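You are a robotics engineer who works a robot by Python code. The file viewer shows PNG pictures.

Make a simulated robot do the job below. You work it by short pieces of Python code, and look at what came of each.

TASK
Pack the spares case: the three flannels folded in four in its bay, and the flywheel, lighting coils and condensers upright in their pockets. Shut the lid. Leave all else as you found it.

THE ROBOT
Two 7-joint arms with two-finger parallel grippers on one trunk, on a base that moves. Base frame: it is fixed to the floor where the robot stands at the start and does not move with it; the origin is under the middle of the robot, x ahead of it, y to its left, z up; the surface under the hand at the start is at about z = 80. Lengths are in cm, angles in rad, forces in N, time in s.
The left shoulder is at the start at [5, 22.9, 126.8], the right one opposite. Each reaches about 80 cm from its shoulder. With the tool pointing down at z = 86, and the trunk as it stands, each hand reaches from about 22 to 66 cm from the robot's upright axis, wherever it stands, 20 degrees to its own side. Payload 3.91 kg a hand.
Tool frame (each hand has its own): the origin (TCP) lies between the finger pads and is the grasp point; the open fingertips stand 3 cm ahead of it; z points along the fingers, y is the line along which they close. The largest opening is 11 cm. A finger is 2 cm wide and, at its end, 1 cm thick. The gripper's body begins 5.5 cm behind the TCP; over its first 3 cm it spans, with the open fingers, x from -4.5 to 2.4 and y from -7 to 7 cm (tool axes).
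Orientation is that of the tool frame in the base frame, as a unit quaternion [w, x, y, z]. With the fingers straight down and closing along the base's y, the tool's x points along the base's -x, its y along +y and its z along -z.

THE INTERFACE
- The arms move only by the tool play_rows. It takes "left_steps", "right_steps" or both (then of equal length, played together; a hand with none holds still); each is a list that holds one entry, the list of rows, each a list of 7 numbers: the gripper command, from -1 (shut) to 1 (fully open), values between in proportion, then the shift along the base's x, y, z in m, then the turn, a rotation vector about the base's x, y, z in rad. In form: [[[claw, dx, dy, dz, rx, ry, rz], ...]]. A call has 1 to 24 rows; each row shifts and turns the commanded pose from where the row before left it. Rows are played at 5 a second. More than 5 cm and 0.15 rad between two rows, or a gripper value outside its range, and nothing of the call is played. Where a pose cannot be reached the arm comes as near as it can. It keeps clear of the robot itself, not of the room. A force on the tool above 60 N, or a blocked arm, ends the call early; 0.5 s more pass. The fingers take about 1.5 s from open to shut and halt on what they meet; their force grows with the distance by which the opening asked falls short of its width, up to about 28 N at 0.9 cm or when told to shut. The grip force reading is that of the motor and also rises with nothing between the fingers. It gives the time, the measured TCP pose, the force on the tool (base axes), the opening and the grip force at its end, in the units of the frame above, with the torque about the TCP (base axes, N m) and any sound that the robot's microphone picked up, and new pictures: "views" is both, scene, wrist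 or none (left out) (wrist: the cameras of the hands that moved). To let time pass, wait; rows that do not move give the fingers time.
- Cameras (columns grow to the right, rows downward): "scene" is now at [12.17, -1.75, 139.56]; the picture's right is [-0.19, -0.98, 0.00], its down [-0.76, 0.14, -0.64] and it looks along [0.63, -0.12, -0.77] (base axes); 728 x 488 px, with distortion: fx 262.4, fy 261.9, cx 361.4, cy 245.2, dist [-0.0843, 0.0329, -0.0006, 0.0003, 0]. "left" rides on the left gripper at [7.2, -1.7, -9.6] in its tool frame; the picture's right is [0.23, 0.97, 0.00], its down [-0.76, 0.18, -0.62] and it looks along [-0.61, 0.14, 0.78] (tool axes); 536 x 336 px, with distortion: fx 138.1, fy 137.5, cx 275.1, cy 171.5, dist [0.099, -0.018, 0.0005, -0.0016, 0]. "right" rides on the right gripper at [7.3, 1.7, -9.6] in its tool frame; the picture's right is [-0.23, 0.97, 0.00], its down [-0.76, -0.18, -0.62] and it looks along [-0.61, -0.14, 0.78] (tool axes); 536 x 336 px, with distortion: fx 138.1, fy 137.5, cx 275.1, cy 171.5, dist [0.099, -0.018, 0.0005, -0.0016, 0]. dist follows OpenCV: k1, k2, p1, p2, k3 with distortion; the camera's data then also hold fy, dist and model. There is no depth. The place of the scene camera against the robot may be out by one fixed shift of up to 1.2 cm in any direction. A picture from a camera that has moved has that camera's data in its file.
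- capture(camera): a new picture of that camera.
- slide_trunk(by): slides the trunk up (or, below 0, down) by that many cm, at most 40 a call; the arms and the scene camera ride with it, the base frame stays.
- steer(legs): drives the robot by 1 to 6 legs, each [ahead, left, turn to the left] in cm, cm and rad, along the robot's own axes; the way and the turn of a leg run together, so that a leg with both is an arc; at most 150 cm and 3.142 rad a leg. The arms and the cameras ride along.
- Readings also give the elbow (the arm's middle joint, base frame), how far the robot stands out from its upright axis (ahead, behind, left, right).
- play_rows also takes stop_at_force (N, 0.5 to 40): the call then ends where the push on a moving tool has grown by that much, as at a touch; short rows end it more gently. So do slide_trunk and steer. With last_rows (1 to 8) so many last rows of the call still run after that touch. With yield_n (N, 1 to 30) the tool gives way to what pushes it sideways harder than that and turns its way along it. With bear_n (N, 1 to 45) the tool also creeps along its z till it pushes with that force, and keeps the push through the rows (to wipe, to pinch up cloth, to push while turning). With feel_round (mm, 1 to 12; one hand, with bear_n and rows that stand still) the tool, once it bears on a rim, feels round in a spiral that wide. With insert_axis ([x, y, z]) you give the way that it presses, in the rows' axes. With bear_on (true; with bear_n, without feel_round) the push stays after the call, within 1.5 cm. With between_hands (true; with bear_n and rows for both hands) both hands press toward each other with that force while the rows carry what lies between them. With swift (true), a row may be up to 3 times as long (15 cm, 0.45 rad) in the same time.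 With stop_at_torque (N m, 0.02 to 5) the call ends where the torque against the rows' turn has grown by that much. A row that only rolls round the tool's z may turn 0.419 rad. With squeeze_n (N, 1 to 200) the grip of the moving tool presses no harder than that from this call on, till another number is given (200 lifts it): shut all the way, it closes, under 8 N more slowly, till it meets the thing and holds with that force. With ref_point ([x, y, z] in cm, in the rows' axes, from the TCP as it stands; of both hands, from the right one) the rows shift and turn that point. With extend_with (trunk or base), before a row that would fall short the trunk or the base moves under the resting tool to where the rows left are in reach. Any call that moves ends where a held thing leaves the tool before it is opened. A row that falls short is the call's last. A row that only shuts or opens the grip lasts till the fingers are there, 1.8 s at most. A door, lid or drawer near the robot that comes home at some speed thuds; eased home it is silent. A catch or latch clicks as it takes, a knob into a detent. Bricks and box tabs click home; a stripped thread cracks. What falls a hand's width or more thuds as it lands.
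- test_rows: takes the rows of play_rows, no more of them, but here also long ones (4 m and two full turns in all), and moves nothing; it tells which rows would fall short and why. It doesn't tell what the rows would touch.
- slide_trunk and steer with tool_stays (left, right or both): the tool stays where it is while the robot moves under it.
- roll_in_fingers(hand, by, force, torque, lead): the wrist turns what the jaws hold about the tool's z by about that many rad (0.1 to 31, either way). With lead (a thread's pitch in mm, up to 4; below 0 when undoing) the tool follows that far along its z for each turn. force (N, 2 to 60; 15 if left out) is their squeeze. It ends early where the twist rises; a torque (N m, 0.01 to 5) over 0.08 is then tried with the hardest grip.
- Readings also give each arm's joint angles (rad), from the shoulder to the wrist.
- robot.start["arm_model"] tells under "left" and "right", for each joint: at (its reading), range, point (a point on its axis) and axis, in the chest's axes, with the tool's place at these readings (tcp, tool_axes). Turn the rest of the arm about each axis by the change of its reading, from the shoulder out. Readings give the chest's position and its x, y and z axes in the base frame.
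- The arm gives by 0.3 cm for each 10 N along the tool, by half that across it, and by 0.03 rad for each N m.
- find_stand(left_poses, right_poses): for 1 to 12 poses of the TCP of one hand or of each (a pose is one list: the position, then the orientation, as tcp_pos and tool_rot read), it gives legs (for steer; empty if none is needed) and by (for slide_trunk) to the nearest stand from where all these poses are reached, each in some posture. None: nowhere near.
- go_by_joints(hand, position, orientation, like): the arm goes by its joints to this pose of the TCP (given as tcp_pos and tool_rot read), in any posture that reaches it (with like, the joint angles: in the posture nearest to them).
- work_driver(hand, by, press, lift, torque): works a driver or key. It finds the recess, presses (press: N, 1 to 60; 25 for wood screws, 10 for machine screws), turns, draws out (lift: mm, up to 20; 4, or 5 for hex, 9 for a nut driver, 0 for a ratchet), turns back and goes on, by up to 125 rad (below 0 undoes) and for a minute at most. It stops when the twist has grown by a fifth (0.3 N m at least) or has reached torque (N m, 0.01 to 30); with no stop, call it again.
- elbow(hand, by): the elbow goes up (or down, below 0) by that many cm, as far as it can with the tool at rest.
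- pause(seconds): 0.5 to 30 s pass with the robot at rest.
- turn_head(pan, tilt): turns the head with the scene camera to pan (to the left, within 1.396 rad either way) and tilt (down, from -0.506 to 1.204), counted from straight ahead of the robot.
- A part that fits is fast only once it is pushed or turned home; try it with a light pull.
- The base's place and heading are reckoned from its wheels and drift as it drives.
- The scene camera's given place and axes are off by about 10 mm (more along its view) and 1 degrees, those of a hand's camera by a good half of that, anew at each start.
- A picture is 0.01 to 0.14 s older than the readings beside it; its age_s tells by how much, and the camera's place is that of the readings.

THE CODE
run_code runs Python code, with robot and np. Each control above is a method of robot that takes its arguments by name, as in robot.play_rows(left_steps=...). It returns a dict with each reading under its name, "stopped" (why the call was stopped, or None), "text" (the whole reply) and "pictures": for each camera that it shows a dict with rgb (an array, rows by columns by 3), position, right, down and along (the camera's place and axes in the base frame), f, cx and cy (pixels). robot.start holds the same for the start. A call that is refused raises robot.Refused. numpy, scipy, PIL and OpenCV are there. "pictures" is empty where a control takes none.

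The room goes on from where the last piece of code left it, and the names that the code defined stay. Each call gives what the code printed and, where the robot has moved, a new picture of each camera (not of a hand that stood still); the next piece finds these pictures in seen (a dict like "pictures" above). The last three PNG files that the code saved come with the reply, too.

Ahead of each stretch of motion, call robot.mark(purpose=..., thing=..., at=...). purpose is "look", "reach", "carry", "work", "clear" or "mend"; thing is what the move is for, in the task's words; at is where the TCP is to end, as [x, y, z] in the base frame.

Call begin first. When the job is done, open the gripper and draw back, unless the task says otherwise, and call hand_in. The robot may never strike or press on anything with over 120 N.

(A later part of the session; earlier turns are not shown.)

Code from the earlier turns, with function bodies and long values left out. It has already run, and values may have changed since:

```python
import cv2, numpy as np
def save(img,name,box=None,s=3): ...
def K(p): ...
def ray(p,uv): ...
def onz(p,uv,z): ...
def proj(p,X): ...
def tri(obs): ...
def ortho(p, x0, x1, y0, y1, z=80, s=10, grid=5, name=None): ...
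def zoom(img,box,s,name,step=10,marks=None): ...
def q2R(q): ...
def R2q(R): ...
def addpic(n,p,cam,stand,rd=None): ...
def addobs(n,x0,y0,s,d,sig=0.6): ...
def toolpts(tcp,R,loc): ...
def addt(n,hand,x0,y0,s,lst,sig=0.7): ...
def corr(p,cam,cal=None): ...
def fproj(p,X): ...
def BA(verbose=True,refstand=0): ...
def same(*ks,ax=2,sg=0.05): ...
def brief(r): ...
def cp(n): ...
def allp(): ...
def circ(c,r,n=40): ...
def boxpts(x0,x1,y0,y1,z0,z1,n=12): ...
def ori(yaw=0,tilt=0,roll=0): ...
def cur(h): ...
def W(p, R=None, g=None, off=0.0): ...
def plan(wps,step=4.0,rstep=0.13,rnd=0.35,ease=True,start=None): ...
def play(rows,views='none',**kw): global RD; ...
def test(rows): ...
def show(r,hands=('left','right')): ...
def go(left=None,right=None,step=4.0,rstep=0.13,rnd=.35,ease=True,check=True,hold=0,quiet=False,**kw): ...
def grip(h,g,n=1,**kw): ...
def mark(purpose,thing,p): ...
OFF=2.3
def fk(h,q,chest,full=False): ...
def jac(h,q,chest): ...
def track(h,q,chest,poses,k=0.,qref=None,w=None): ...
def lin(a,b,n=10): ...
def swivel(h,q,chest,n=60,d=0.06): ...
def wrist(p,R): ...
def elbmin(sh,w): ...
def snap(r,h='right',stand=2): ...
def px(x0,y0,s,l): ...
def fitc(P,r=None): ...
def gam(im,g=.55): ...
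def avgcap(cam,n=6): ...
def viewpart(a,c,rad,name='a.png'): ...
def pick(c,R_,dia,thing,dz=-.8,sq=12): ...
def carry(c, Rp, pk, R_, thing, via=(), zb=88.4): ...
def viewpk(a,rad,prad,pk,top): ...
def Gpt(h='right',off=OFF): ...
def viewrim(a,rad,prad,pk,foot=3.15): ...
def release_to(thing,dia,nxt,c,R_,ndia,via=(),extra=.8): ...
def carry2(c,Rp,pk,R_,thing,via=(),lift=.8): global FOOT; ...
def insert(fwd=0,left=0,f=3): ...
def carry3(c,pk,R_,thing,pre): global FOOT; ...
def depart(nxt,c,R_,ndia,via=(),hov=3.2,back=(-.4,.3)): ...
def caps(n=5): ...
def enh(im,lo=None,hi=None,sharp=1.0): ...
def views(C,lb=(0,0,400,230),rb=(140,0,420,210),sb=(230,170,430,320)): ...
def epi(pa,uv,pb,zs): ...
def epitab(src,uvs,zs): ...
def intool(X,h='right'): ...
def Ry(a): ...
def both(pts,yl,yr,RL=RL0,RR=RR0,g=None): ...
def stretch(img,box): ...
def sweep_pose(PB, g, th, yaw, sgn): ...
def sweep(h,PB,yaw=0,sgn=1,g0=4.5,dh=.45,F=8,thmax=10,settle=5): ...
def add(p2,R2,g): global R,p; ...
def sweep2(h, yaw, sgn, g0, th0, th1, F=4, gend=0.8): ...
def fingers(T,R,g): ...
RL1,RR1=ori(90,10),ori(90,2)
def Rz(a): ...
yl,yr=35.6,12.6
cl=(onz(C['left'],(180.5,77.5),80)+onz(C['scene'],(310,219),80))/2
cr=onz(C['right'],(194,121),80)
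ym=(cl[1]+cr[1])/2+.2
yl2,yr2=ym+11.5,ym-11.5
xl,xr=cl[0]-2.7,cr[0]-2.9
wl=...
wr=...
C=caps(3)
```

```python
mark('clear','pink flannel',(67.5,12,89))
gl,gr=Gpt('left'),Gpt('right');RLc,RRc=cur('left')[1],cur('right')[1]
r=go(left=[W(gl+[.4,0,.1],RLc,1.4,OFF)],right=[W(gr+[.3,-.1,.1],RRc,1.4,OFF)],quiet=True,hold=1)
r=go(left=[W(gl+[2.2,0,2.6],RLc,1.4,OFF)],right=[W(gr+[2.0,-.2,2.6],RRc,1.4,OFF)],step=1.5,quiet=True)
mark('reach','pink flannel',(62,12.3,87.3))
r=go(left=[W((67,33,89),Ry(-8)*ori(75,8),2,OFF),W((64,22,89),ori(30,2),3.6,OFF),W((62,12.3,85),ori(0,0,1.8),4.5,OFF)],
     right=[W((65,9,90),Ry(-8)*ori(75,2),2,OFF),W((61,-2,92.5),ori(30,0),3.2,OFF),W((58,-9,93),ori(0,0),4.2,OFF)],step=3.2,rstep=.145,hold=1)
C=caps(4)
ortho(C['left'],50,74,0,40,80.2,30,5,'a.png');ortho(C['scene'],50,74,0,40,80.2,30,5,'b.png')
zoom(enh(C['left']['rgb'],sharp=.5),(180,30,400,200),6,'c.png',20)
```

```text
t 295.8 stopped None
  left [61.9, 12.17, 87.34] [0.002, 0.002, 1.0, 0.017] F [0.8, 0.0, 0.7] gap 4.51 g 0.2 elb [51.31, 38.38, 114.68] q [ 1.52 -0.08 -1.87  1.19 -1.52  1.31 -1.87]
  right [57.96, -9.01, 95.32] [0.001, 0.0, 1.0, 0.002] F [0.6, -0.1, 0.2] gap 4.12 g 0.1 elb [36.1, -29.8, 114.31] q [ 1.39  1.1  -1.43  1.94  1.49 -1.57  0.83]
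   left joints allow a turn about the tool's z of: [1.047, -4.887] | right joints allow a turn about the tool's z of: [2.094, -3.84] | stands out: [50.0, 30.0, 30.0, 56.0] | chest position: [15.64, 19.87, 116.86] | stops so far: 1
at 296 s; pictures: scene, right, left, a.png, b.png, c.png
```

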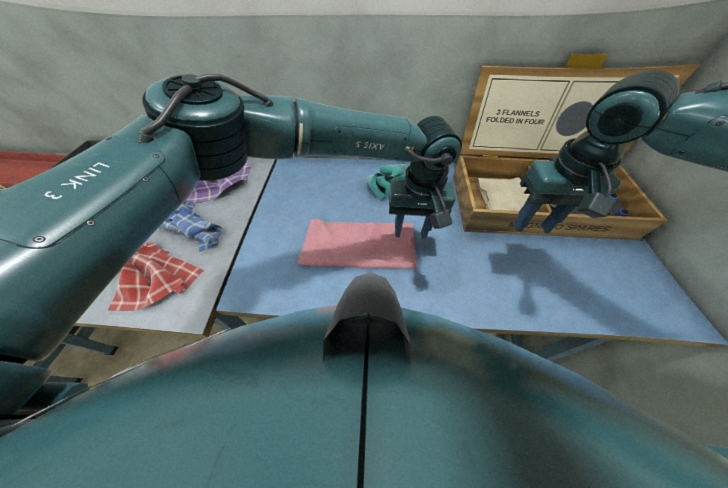

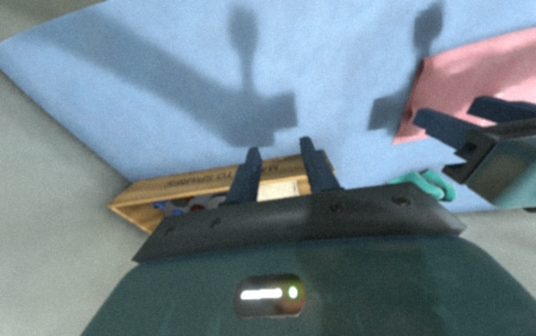

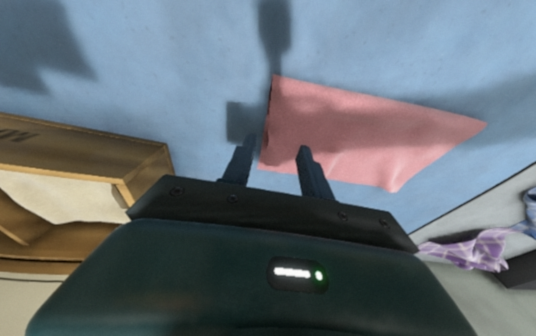

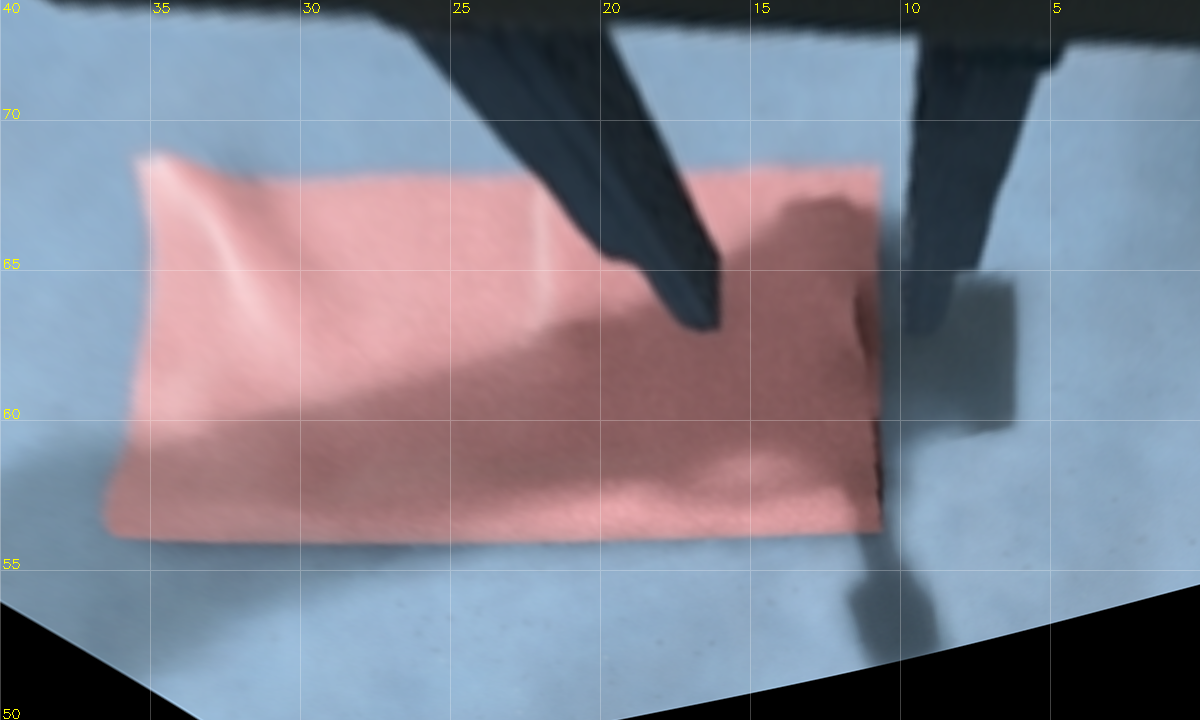

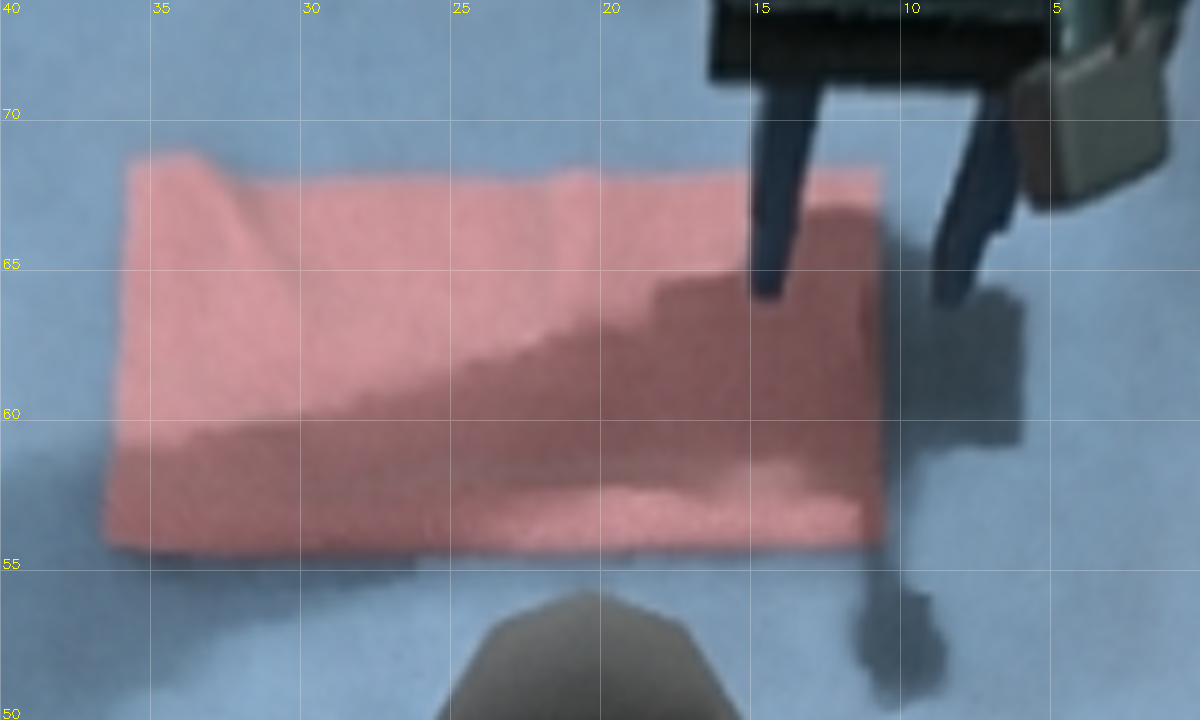

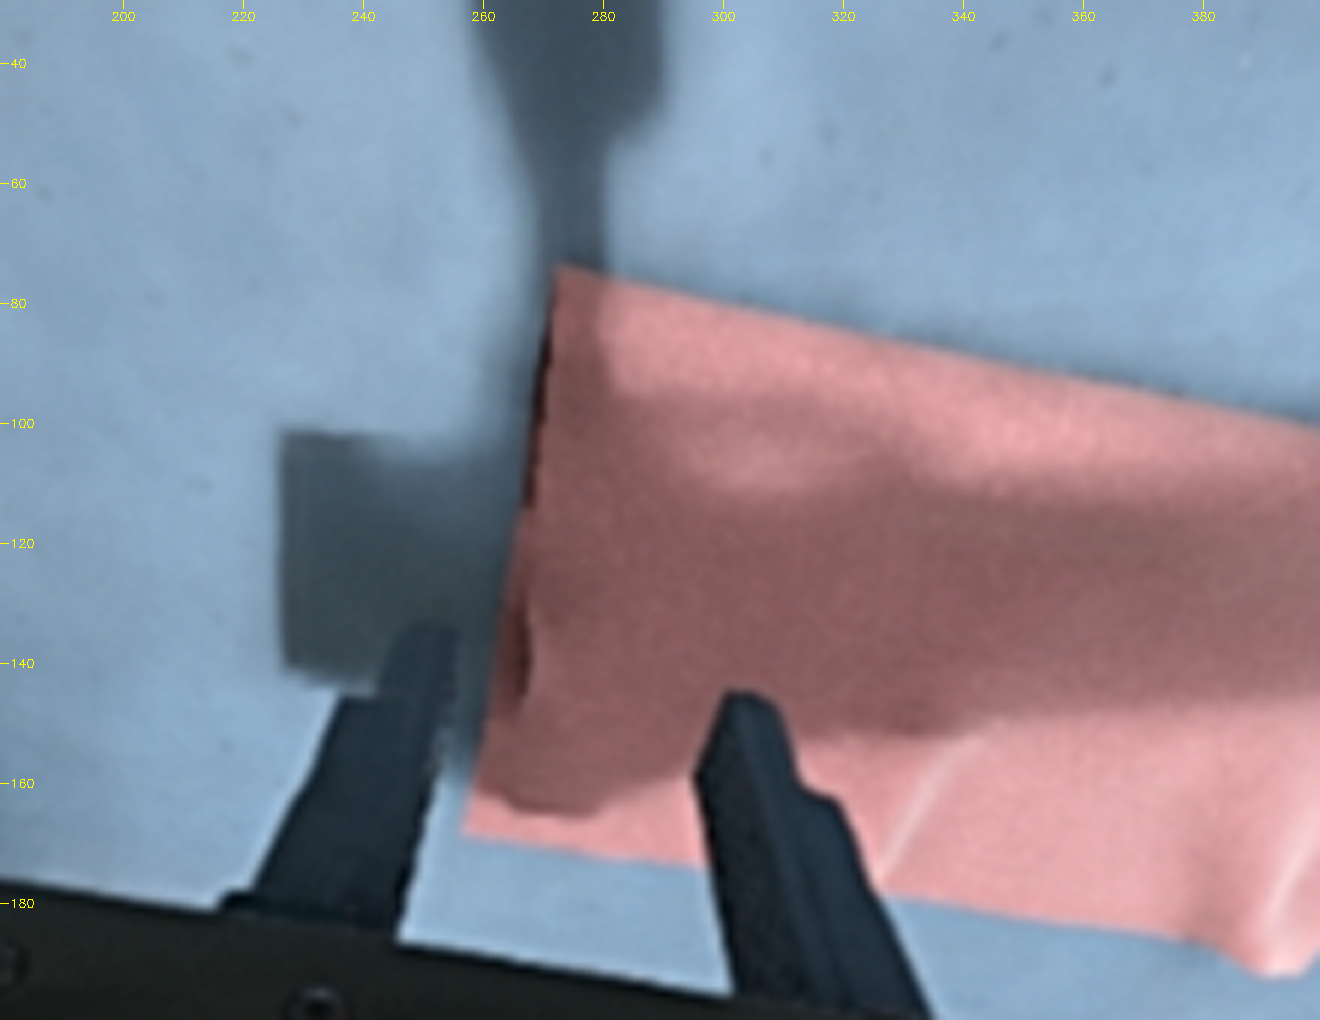

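```python
def sweep3(h,yaw,sgn,g0,dh,F=5,gend=.8,thmax=6):
    th=lambda g:min(thmax,np.degrees(np.arcsin(dh/(g+1))))
    r=play({h:[[g0/5.5-1,0,0,0,0,0,0]]*4},bear_n=F);print('touch',r[h+'_tcp_pos'],r[h+'_ft_force'],r[h+'_ft_torque'] if h+'_ft_torque' in r else '')
    p,R=cur(h);PB=p+R.apply([0,sgn*g0/2,3]);rows=[]
    n=int(round((g0-gend)/.55))
    for g in np.linspace(g0,gend,n+1)[1:]:
        p2,R2=sweep_pose(PB,g,th(g),yaw,sgn)
        rows.append([g/5.5-1,*map(float,(p2-p)/100),*map(float,(R2*R.inv()).as_rotvec())]);p,R=p2,R2
    rows+=[[-1,0,0,0,0,0,0]]*2
    r=play({h:rows});show(r,[h]);return r
mark('reach','pink flannel',(62.3,14,82.9))
p,R=sweep_pose((62.3,14.45,80.3),4.4,1.8,0,1)
r=go(left=[W(p,R,4.4)],step=1.5,quiet=True)
r=sweep3('left',0,1,4.4,.17)
C=caps(4)
b=(225,70,345,200);zoom(gam(enh(C['left']['rgb'],sharp=.5)),b,9,'a.png',10)
b=(340,205,435,285);zoom(gam(enh(C['scene']['rgb'],sharp=.5)),b,13,'b.png',5)
b=(370,20,536,170);zoom(gam(enh(C['right']['rgb'],sharp=.5)),b,7,'c.png',10)
```

```text
touch [62.29, 12.21, 82.89] [0.6, 0.4, 1.0] [-0.04, 0.1, 0.0]
t 300.3 stopped None
  left [62.33, 13.85, 82.91] [0.002, -0.003, 0.999, 0.047] F [0.8, -0.2, 1.4] gap 0.81 g 19.1 elb [51.0, 37.79, 112.4] q [ 1.45 -0.1  -1.93  1.12 -1.56  1.29 -1.9 ]
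   left joints allow a turn about the tool's z of: [1.047, -4.887] | stands out: [51.0, 30.0, 30.0, 56.0] | chest position: [15.64, 19.88, 116.86] | stops so far: 1
at 300 s; pictures: scene, left, a.png, b.png, c.png
```

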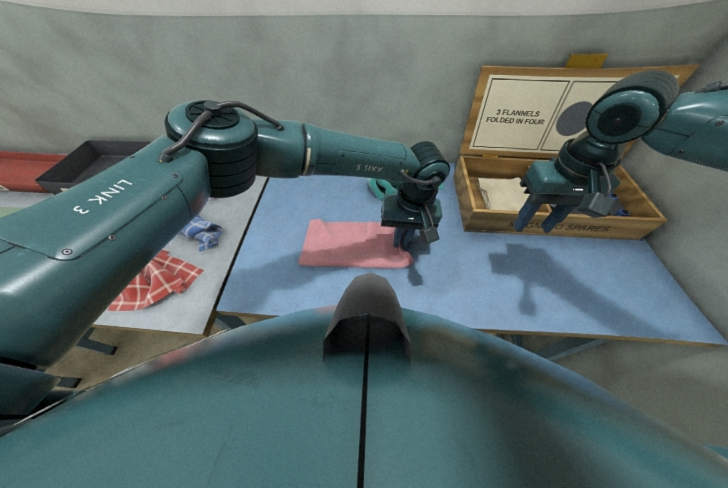

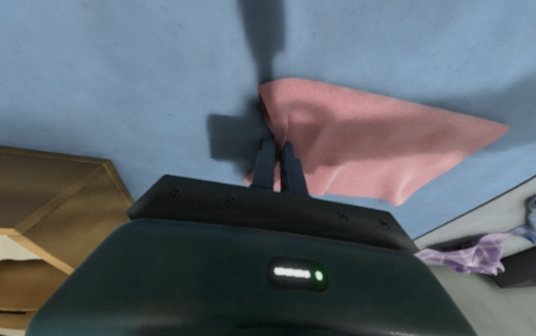

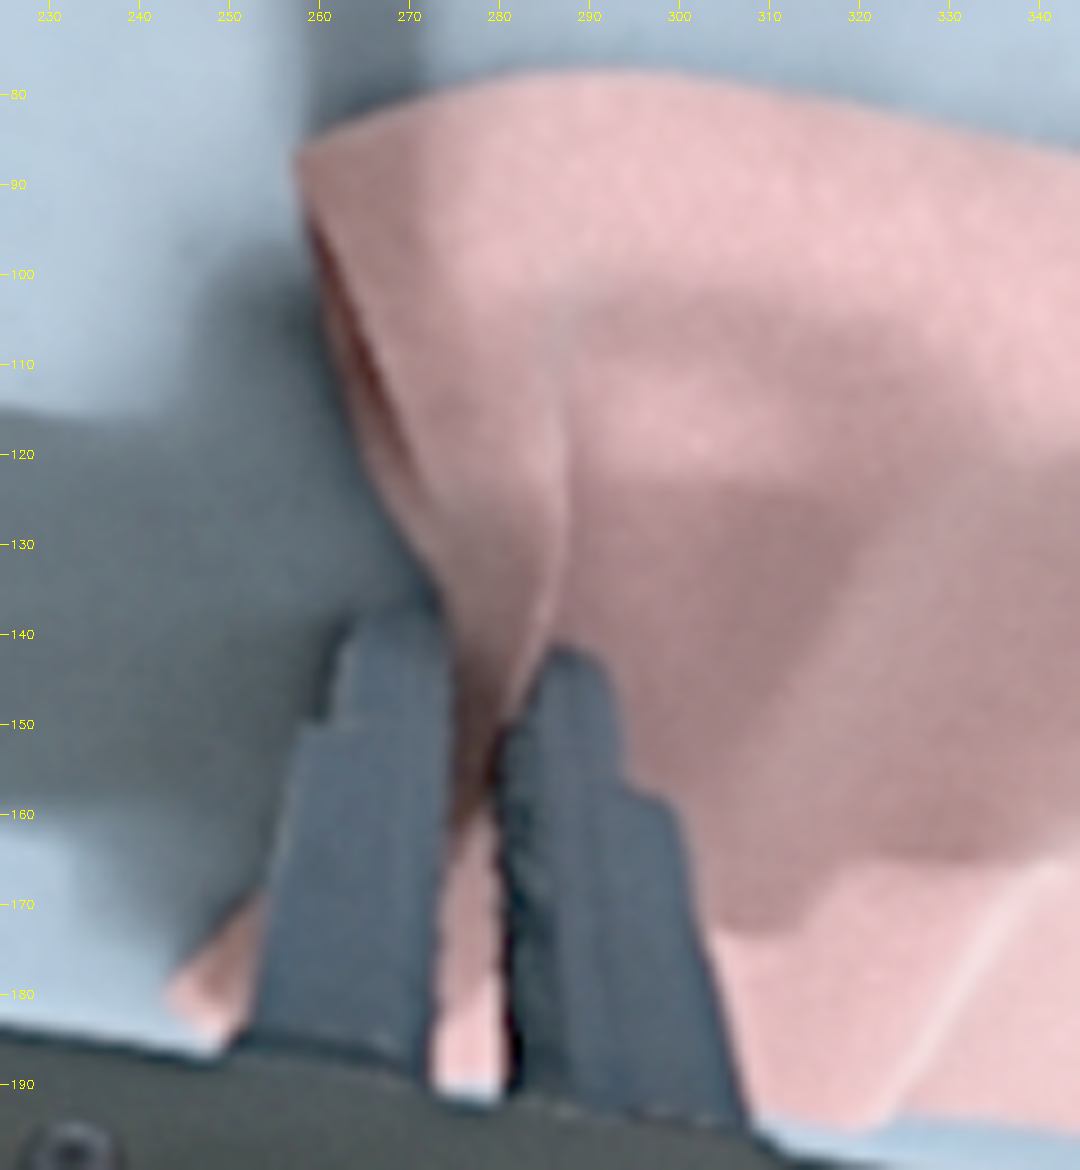

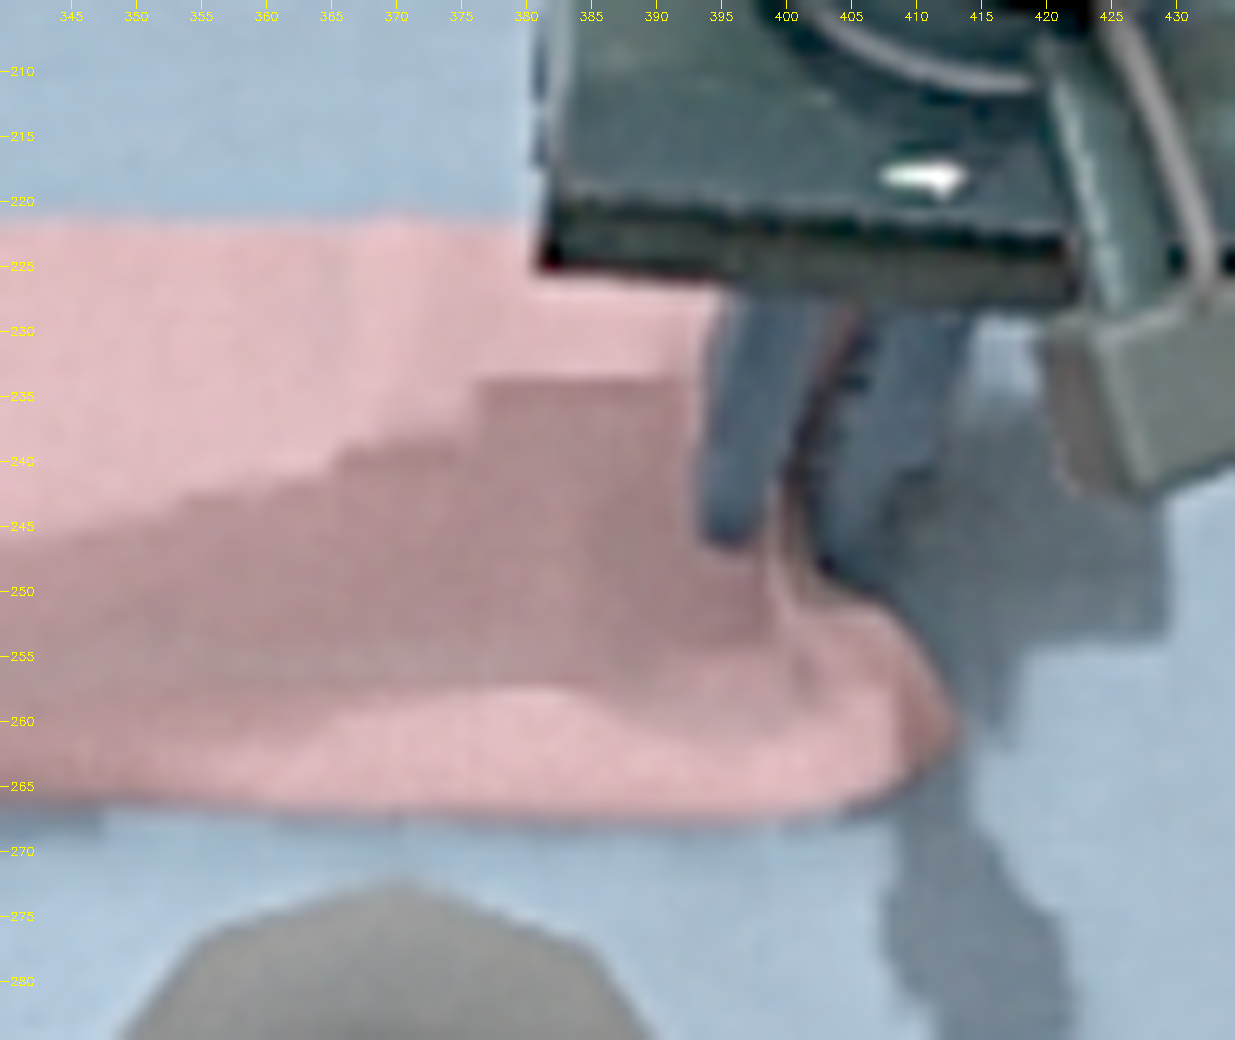

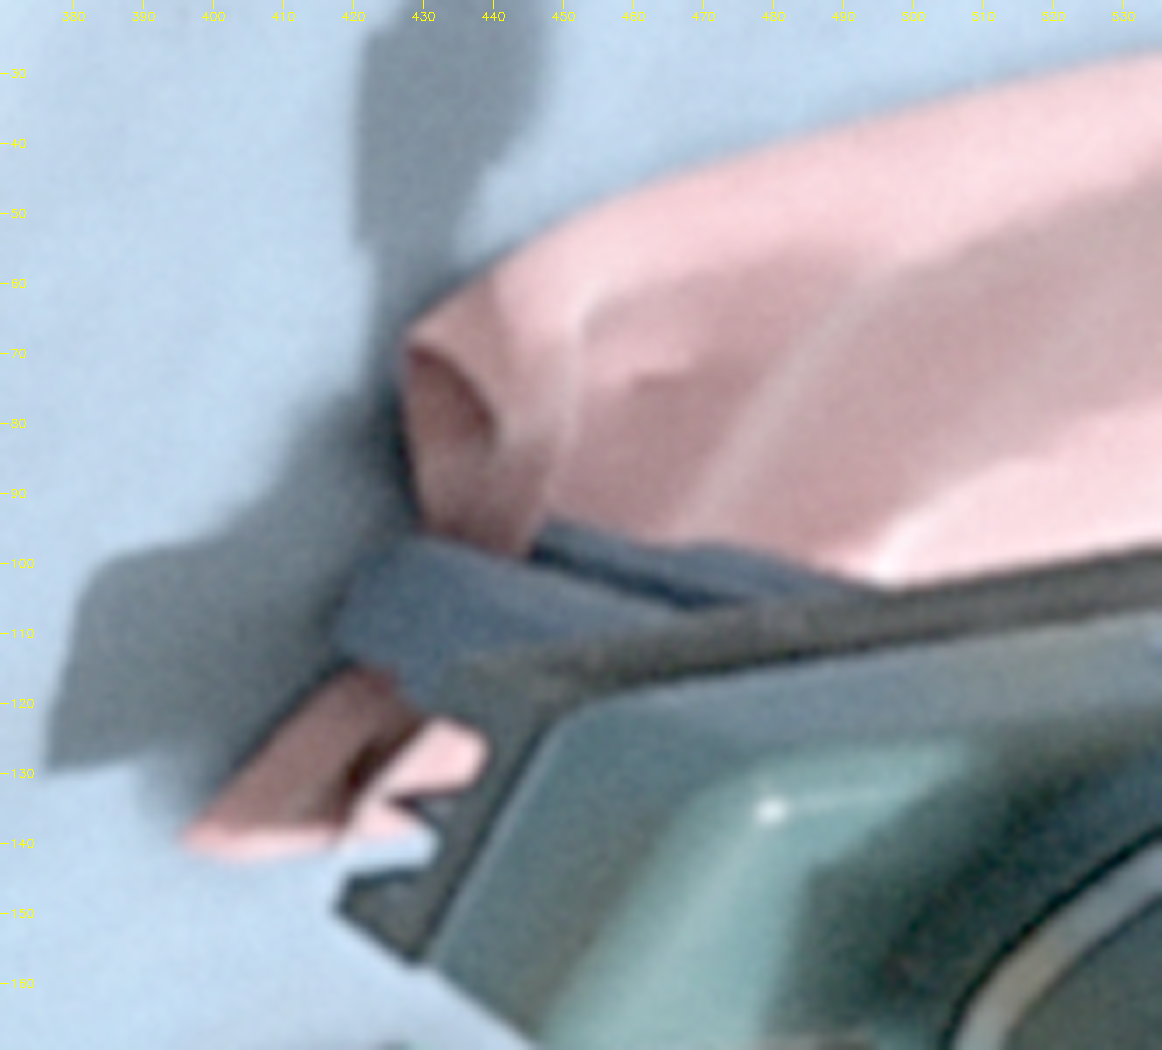

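```python
mark('work','pink flannel',(62.3,23,93.8))
r=go(left=[W((62.3,16.5,84.3),ori(0,0,2),None,3),W((62.3,22.8,90.7),ori(0,0,0),None,3)],step=[1.3,1.6],hold=1)
C=caps(3)
b=(180,30,460,220);zoom(gam(enh(C['left']['rgb'],sharp=.5)),b,4,'a.png',20)
b=(280,170,430,290);zoom(gam(enh(C['scene']['rgb'],sharp=.5)),b,8,'b.png',10)
```

```text
t 303.0 stopped None
  left [62.29, 22.75, 93.62] [0.001, 0.001, 1.0, 0.0] F [0.9, -0.2, 0.9] gap 0.81 g 19.7 elb [50.79, 49.89, 118.9] q [ 1.66  0.29 -1.82  1.55 -1.48  1.35 -1.9 ]
   left joints allow a turn about the tool's z of: [1.047, -5.236] | stands out: [51.0, 30.0, 36.0, 56.0] | chest position: [15.65, 19.86, 116.85] | stops so far: 1
at 303 s; pictures: scene, left, a.png, b.png
```

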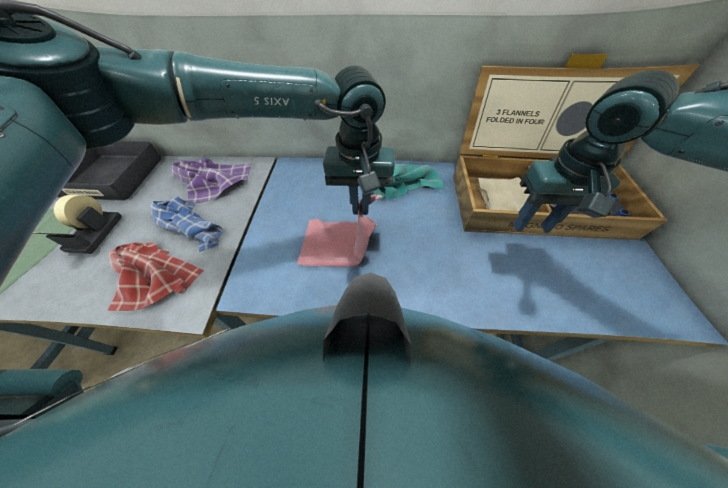

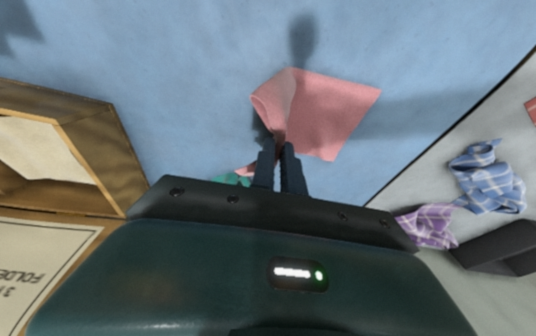

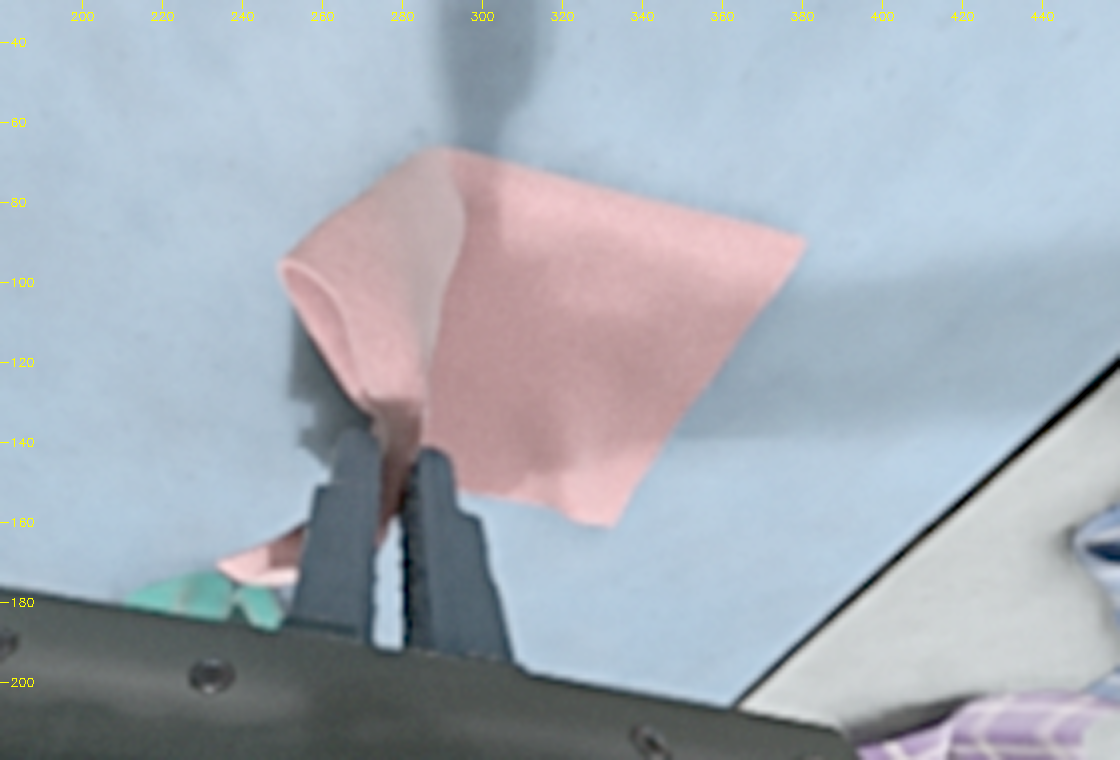

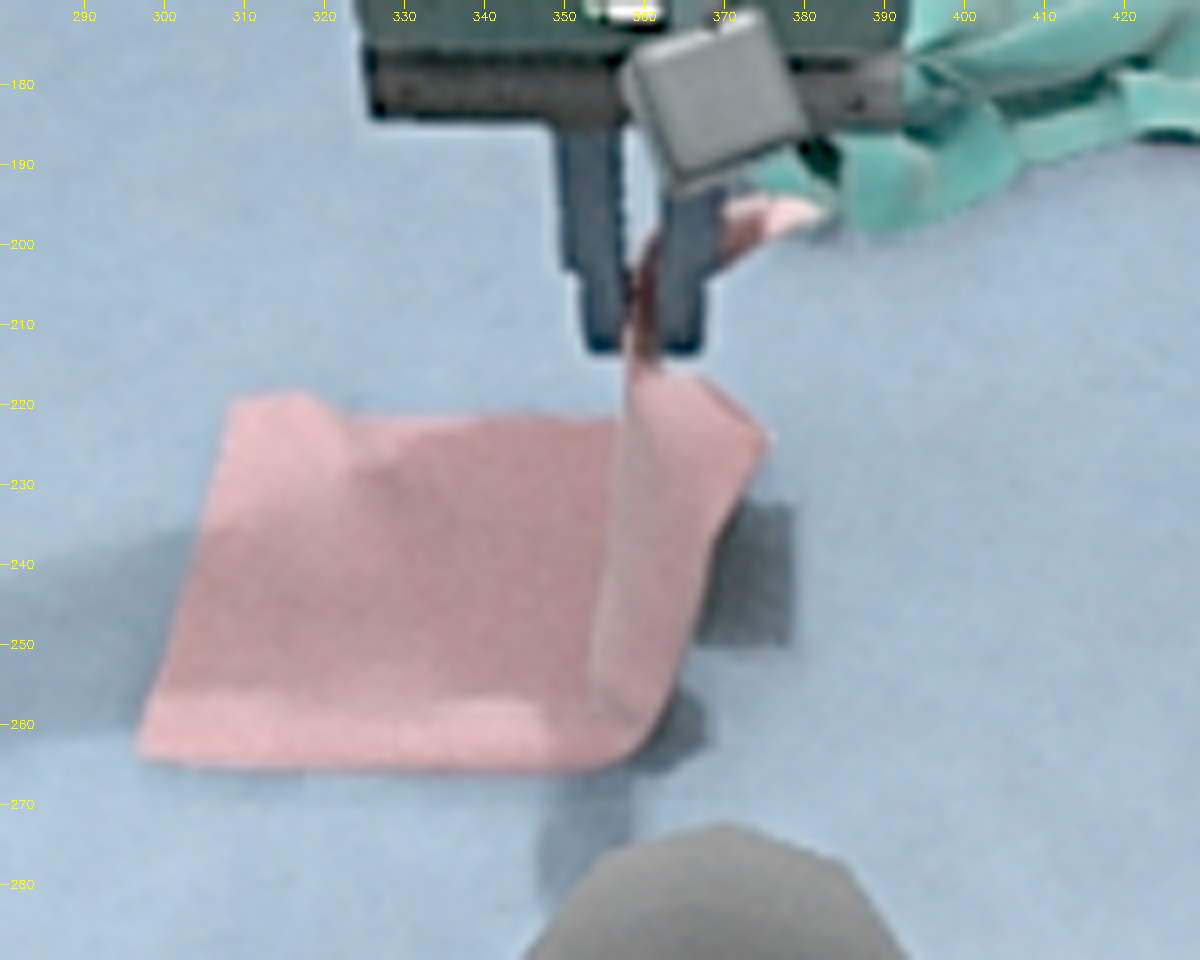

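```python
print(onz(C['scene'],(297,263.5),80.4),onz(C['scene'],(308.5,219.5),80.2),onz(C['left'],(381,89),80.4),onz(C['left'],(333,161),80.2))
mark('work','pink flannel',(62.1,34.6,84.2))
r=go(left=[W((62.3,26,90),ori(0,0,-14),None,3),W((62.2,30.9,85),ori(0,0,-36),None,3),W((62.1,32.5,82.1),ori(0,0,-44),None,3)],step=[1.6,1.6,1.2],hold=1)
C=caps(3)
b=(160,20,420,210);zoom(gam(enh(C['left']['rgb'],sharp=.5)),b,5,'a.png',20)
b=(260,190,400,290);zoom(gam(enh(C['scene']['rgb'],sharp=.5)),b,9,'b.png',10)
```

```text
[55.644 36.397 80.4  ] [68.489 36.083 80.2  ] [55.819 36.019 80.4  ] [68.38  35.815 80.2  ]
t 306.0 stopped None
  left [62.09, 34.61, 84.28] [-0.003, 0.001, 0.927, -0.375] F [0.5, 0.1, 1.1] gap 0.85 g 20.6 elb [40.0, 65.39, 108.09] q [ 1.14  0.88 -1.57  1.57 -1.08  0.84 -2.82]
   left joints allow a turn about the tool's z of: [0.175, -6.283] | stands out: [52.0, 30.0, 52.0, 56.0] | chest position: [15.64, 19.88, 116.83] | stops so far: 1
at 306 s; pictures: scene, left, a.png, b.png
```

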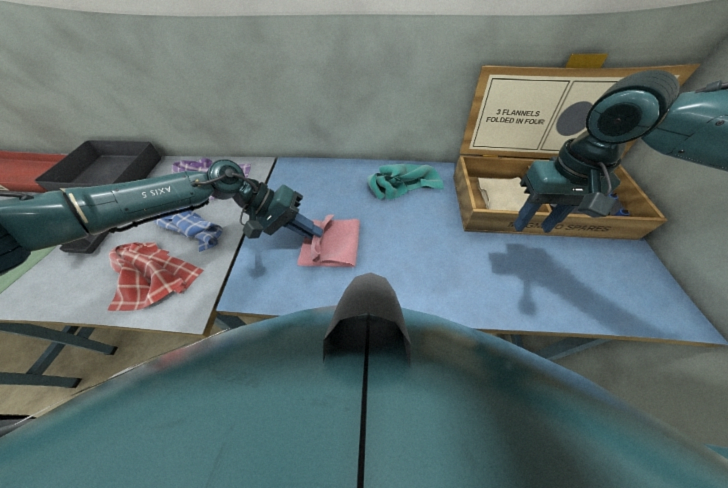

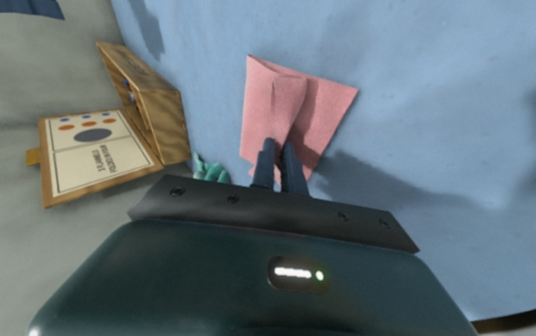

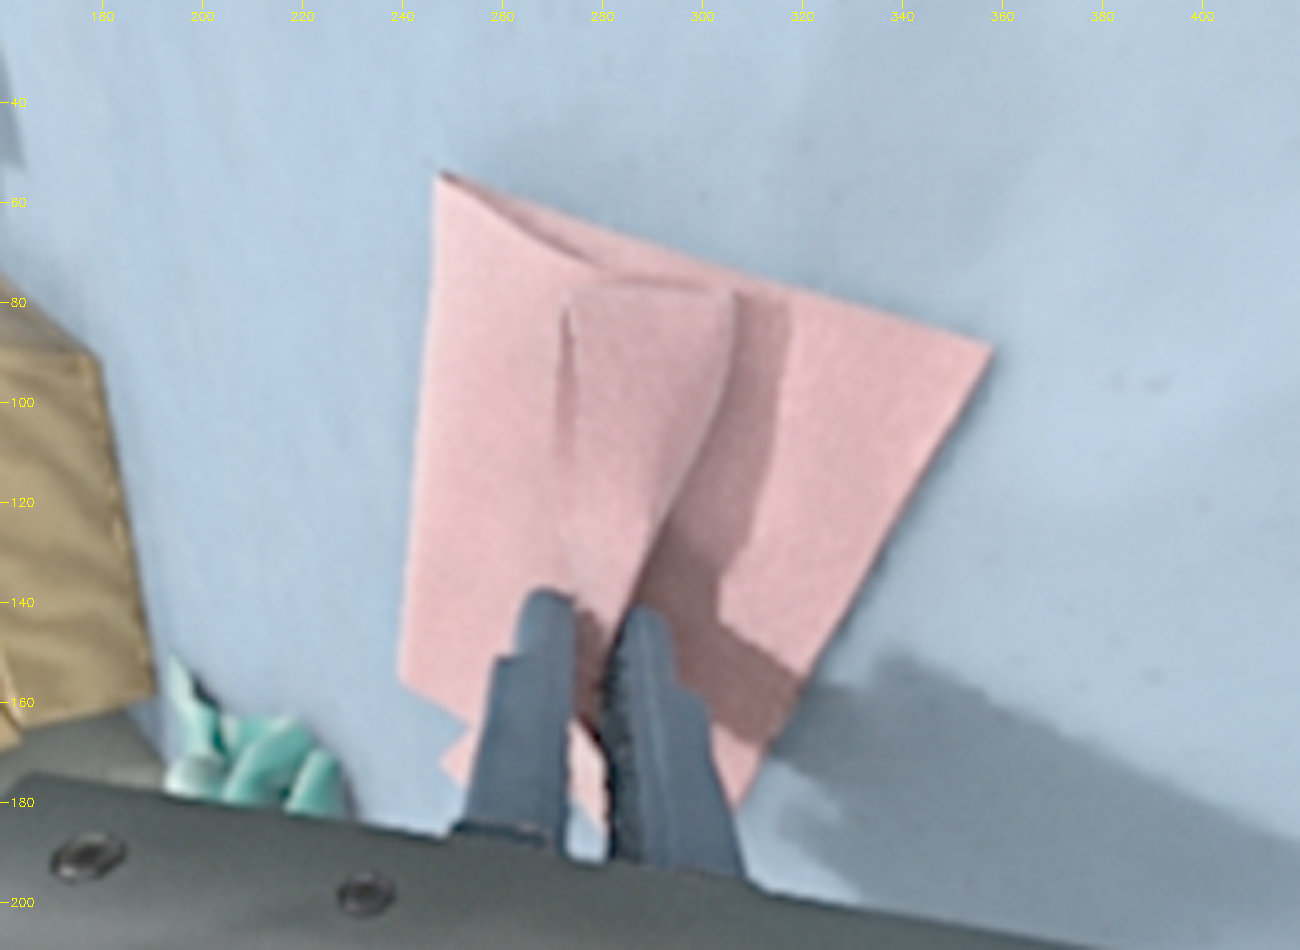

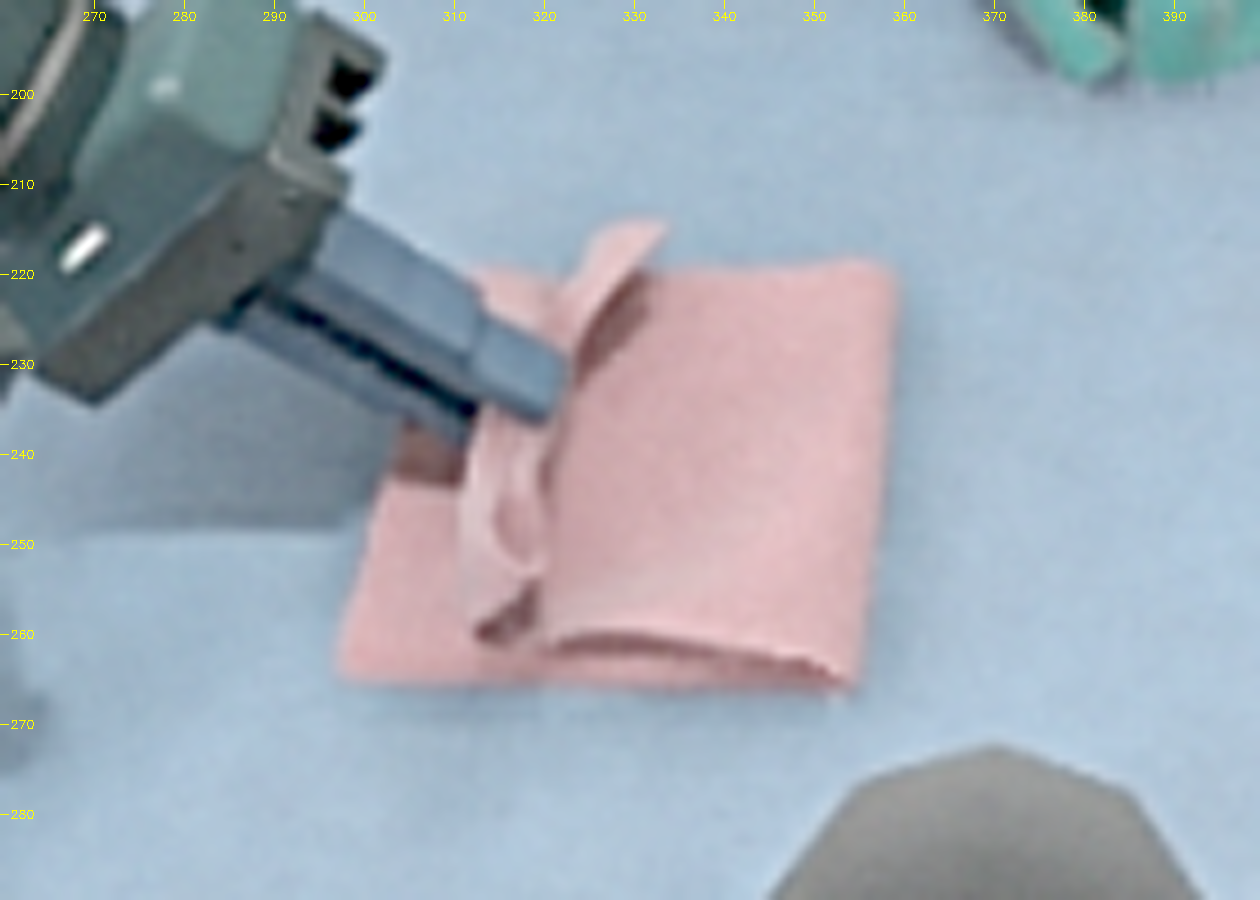

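```python
mark('clear','pink flannel',(62.3,41,87))
Rl=cur('left')[1];t=Gpt('left',3)
r=go(left=[W(t+[0,.1,.3],Rl,1.9,3)],quiet=True,hold=1)
r=go(left=[W(t+[0,3.5,.7],Rl,1.9,3),W(t+[0.3,6.5,3],Rl,2.2,3)],step=1.4,hold=2)
C=caps(4)
b=(160,20,420,210);zoom(gam(enh(C['left']['rgb'],sharp=.5)),b,5,'a.png',20)
b=(270,190,400,290);zoom(gam(enh(C['scene']['rgb'],sharp=.5)),b,9,'b.png',10)
ortho(C['scene'],50,74,15,45,80.6,35,2,'c.png')
```

```text
t 309.0 stopped None
  left [62.4, 41.12, 87.34] [-0.003, 0.001, 0.927, -0.375] F [0.6, -0.1, 1.0] gap 2.25 g 0.1 elb [37.3, 68.1, 109.78] q [ 1.16  1.02 -1.5   1.56 -1.    0.98 -2.93]
   left joints allow a turn about the tool's z of: [0.0, -6.283] | stands out: [52.0, 30.0, 54.0, 56.0] | chest position: [15.64, 19.87, 116.83] | stops so far: 1
at 309 s; pictures: scene, left, a.png, b.png, c.png
```

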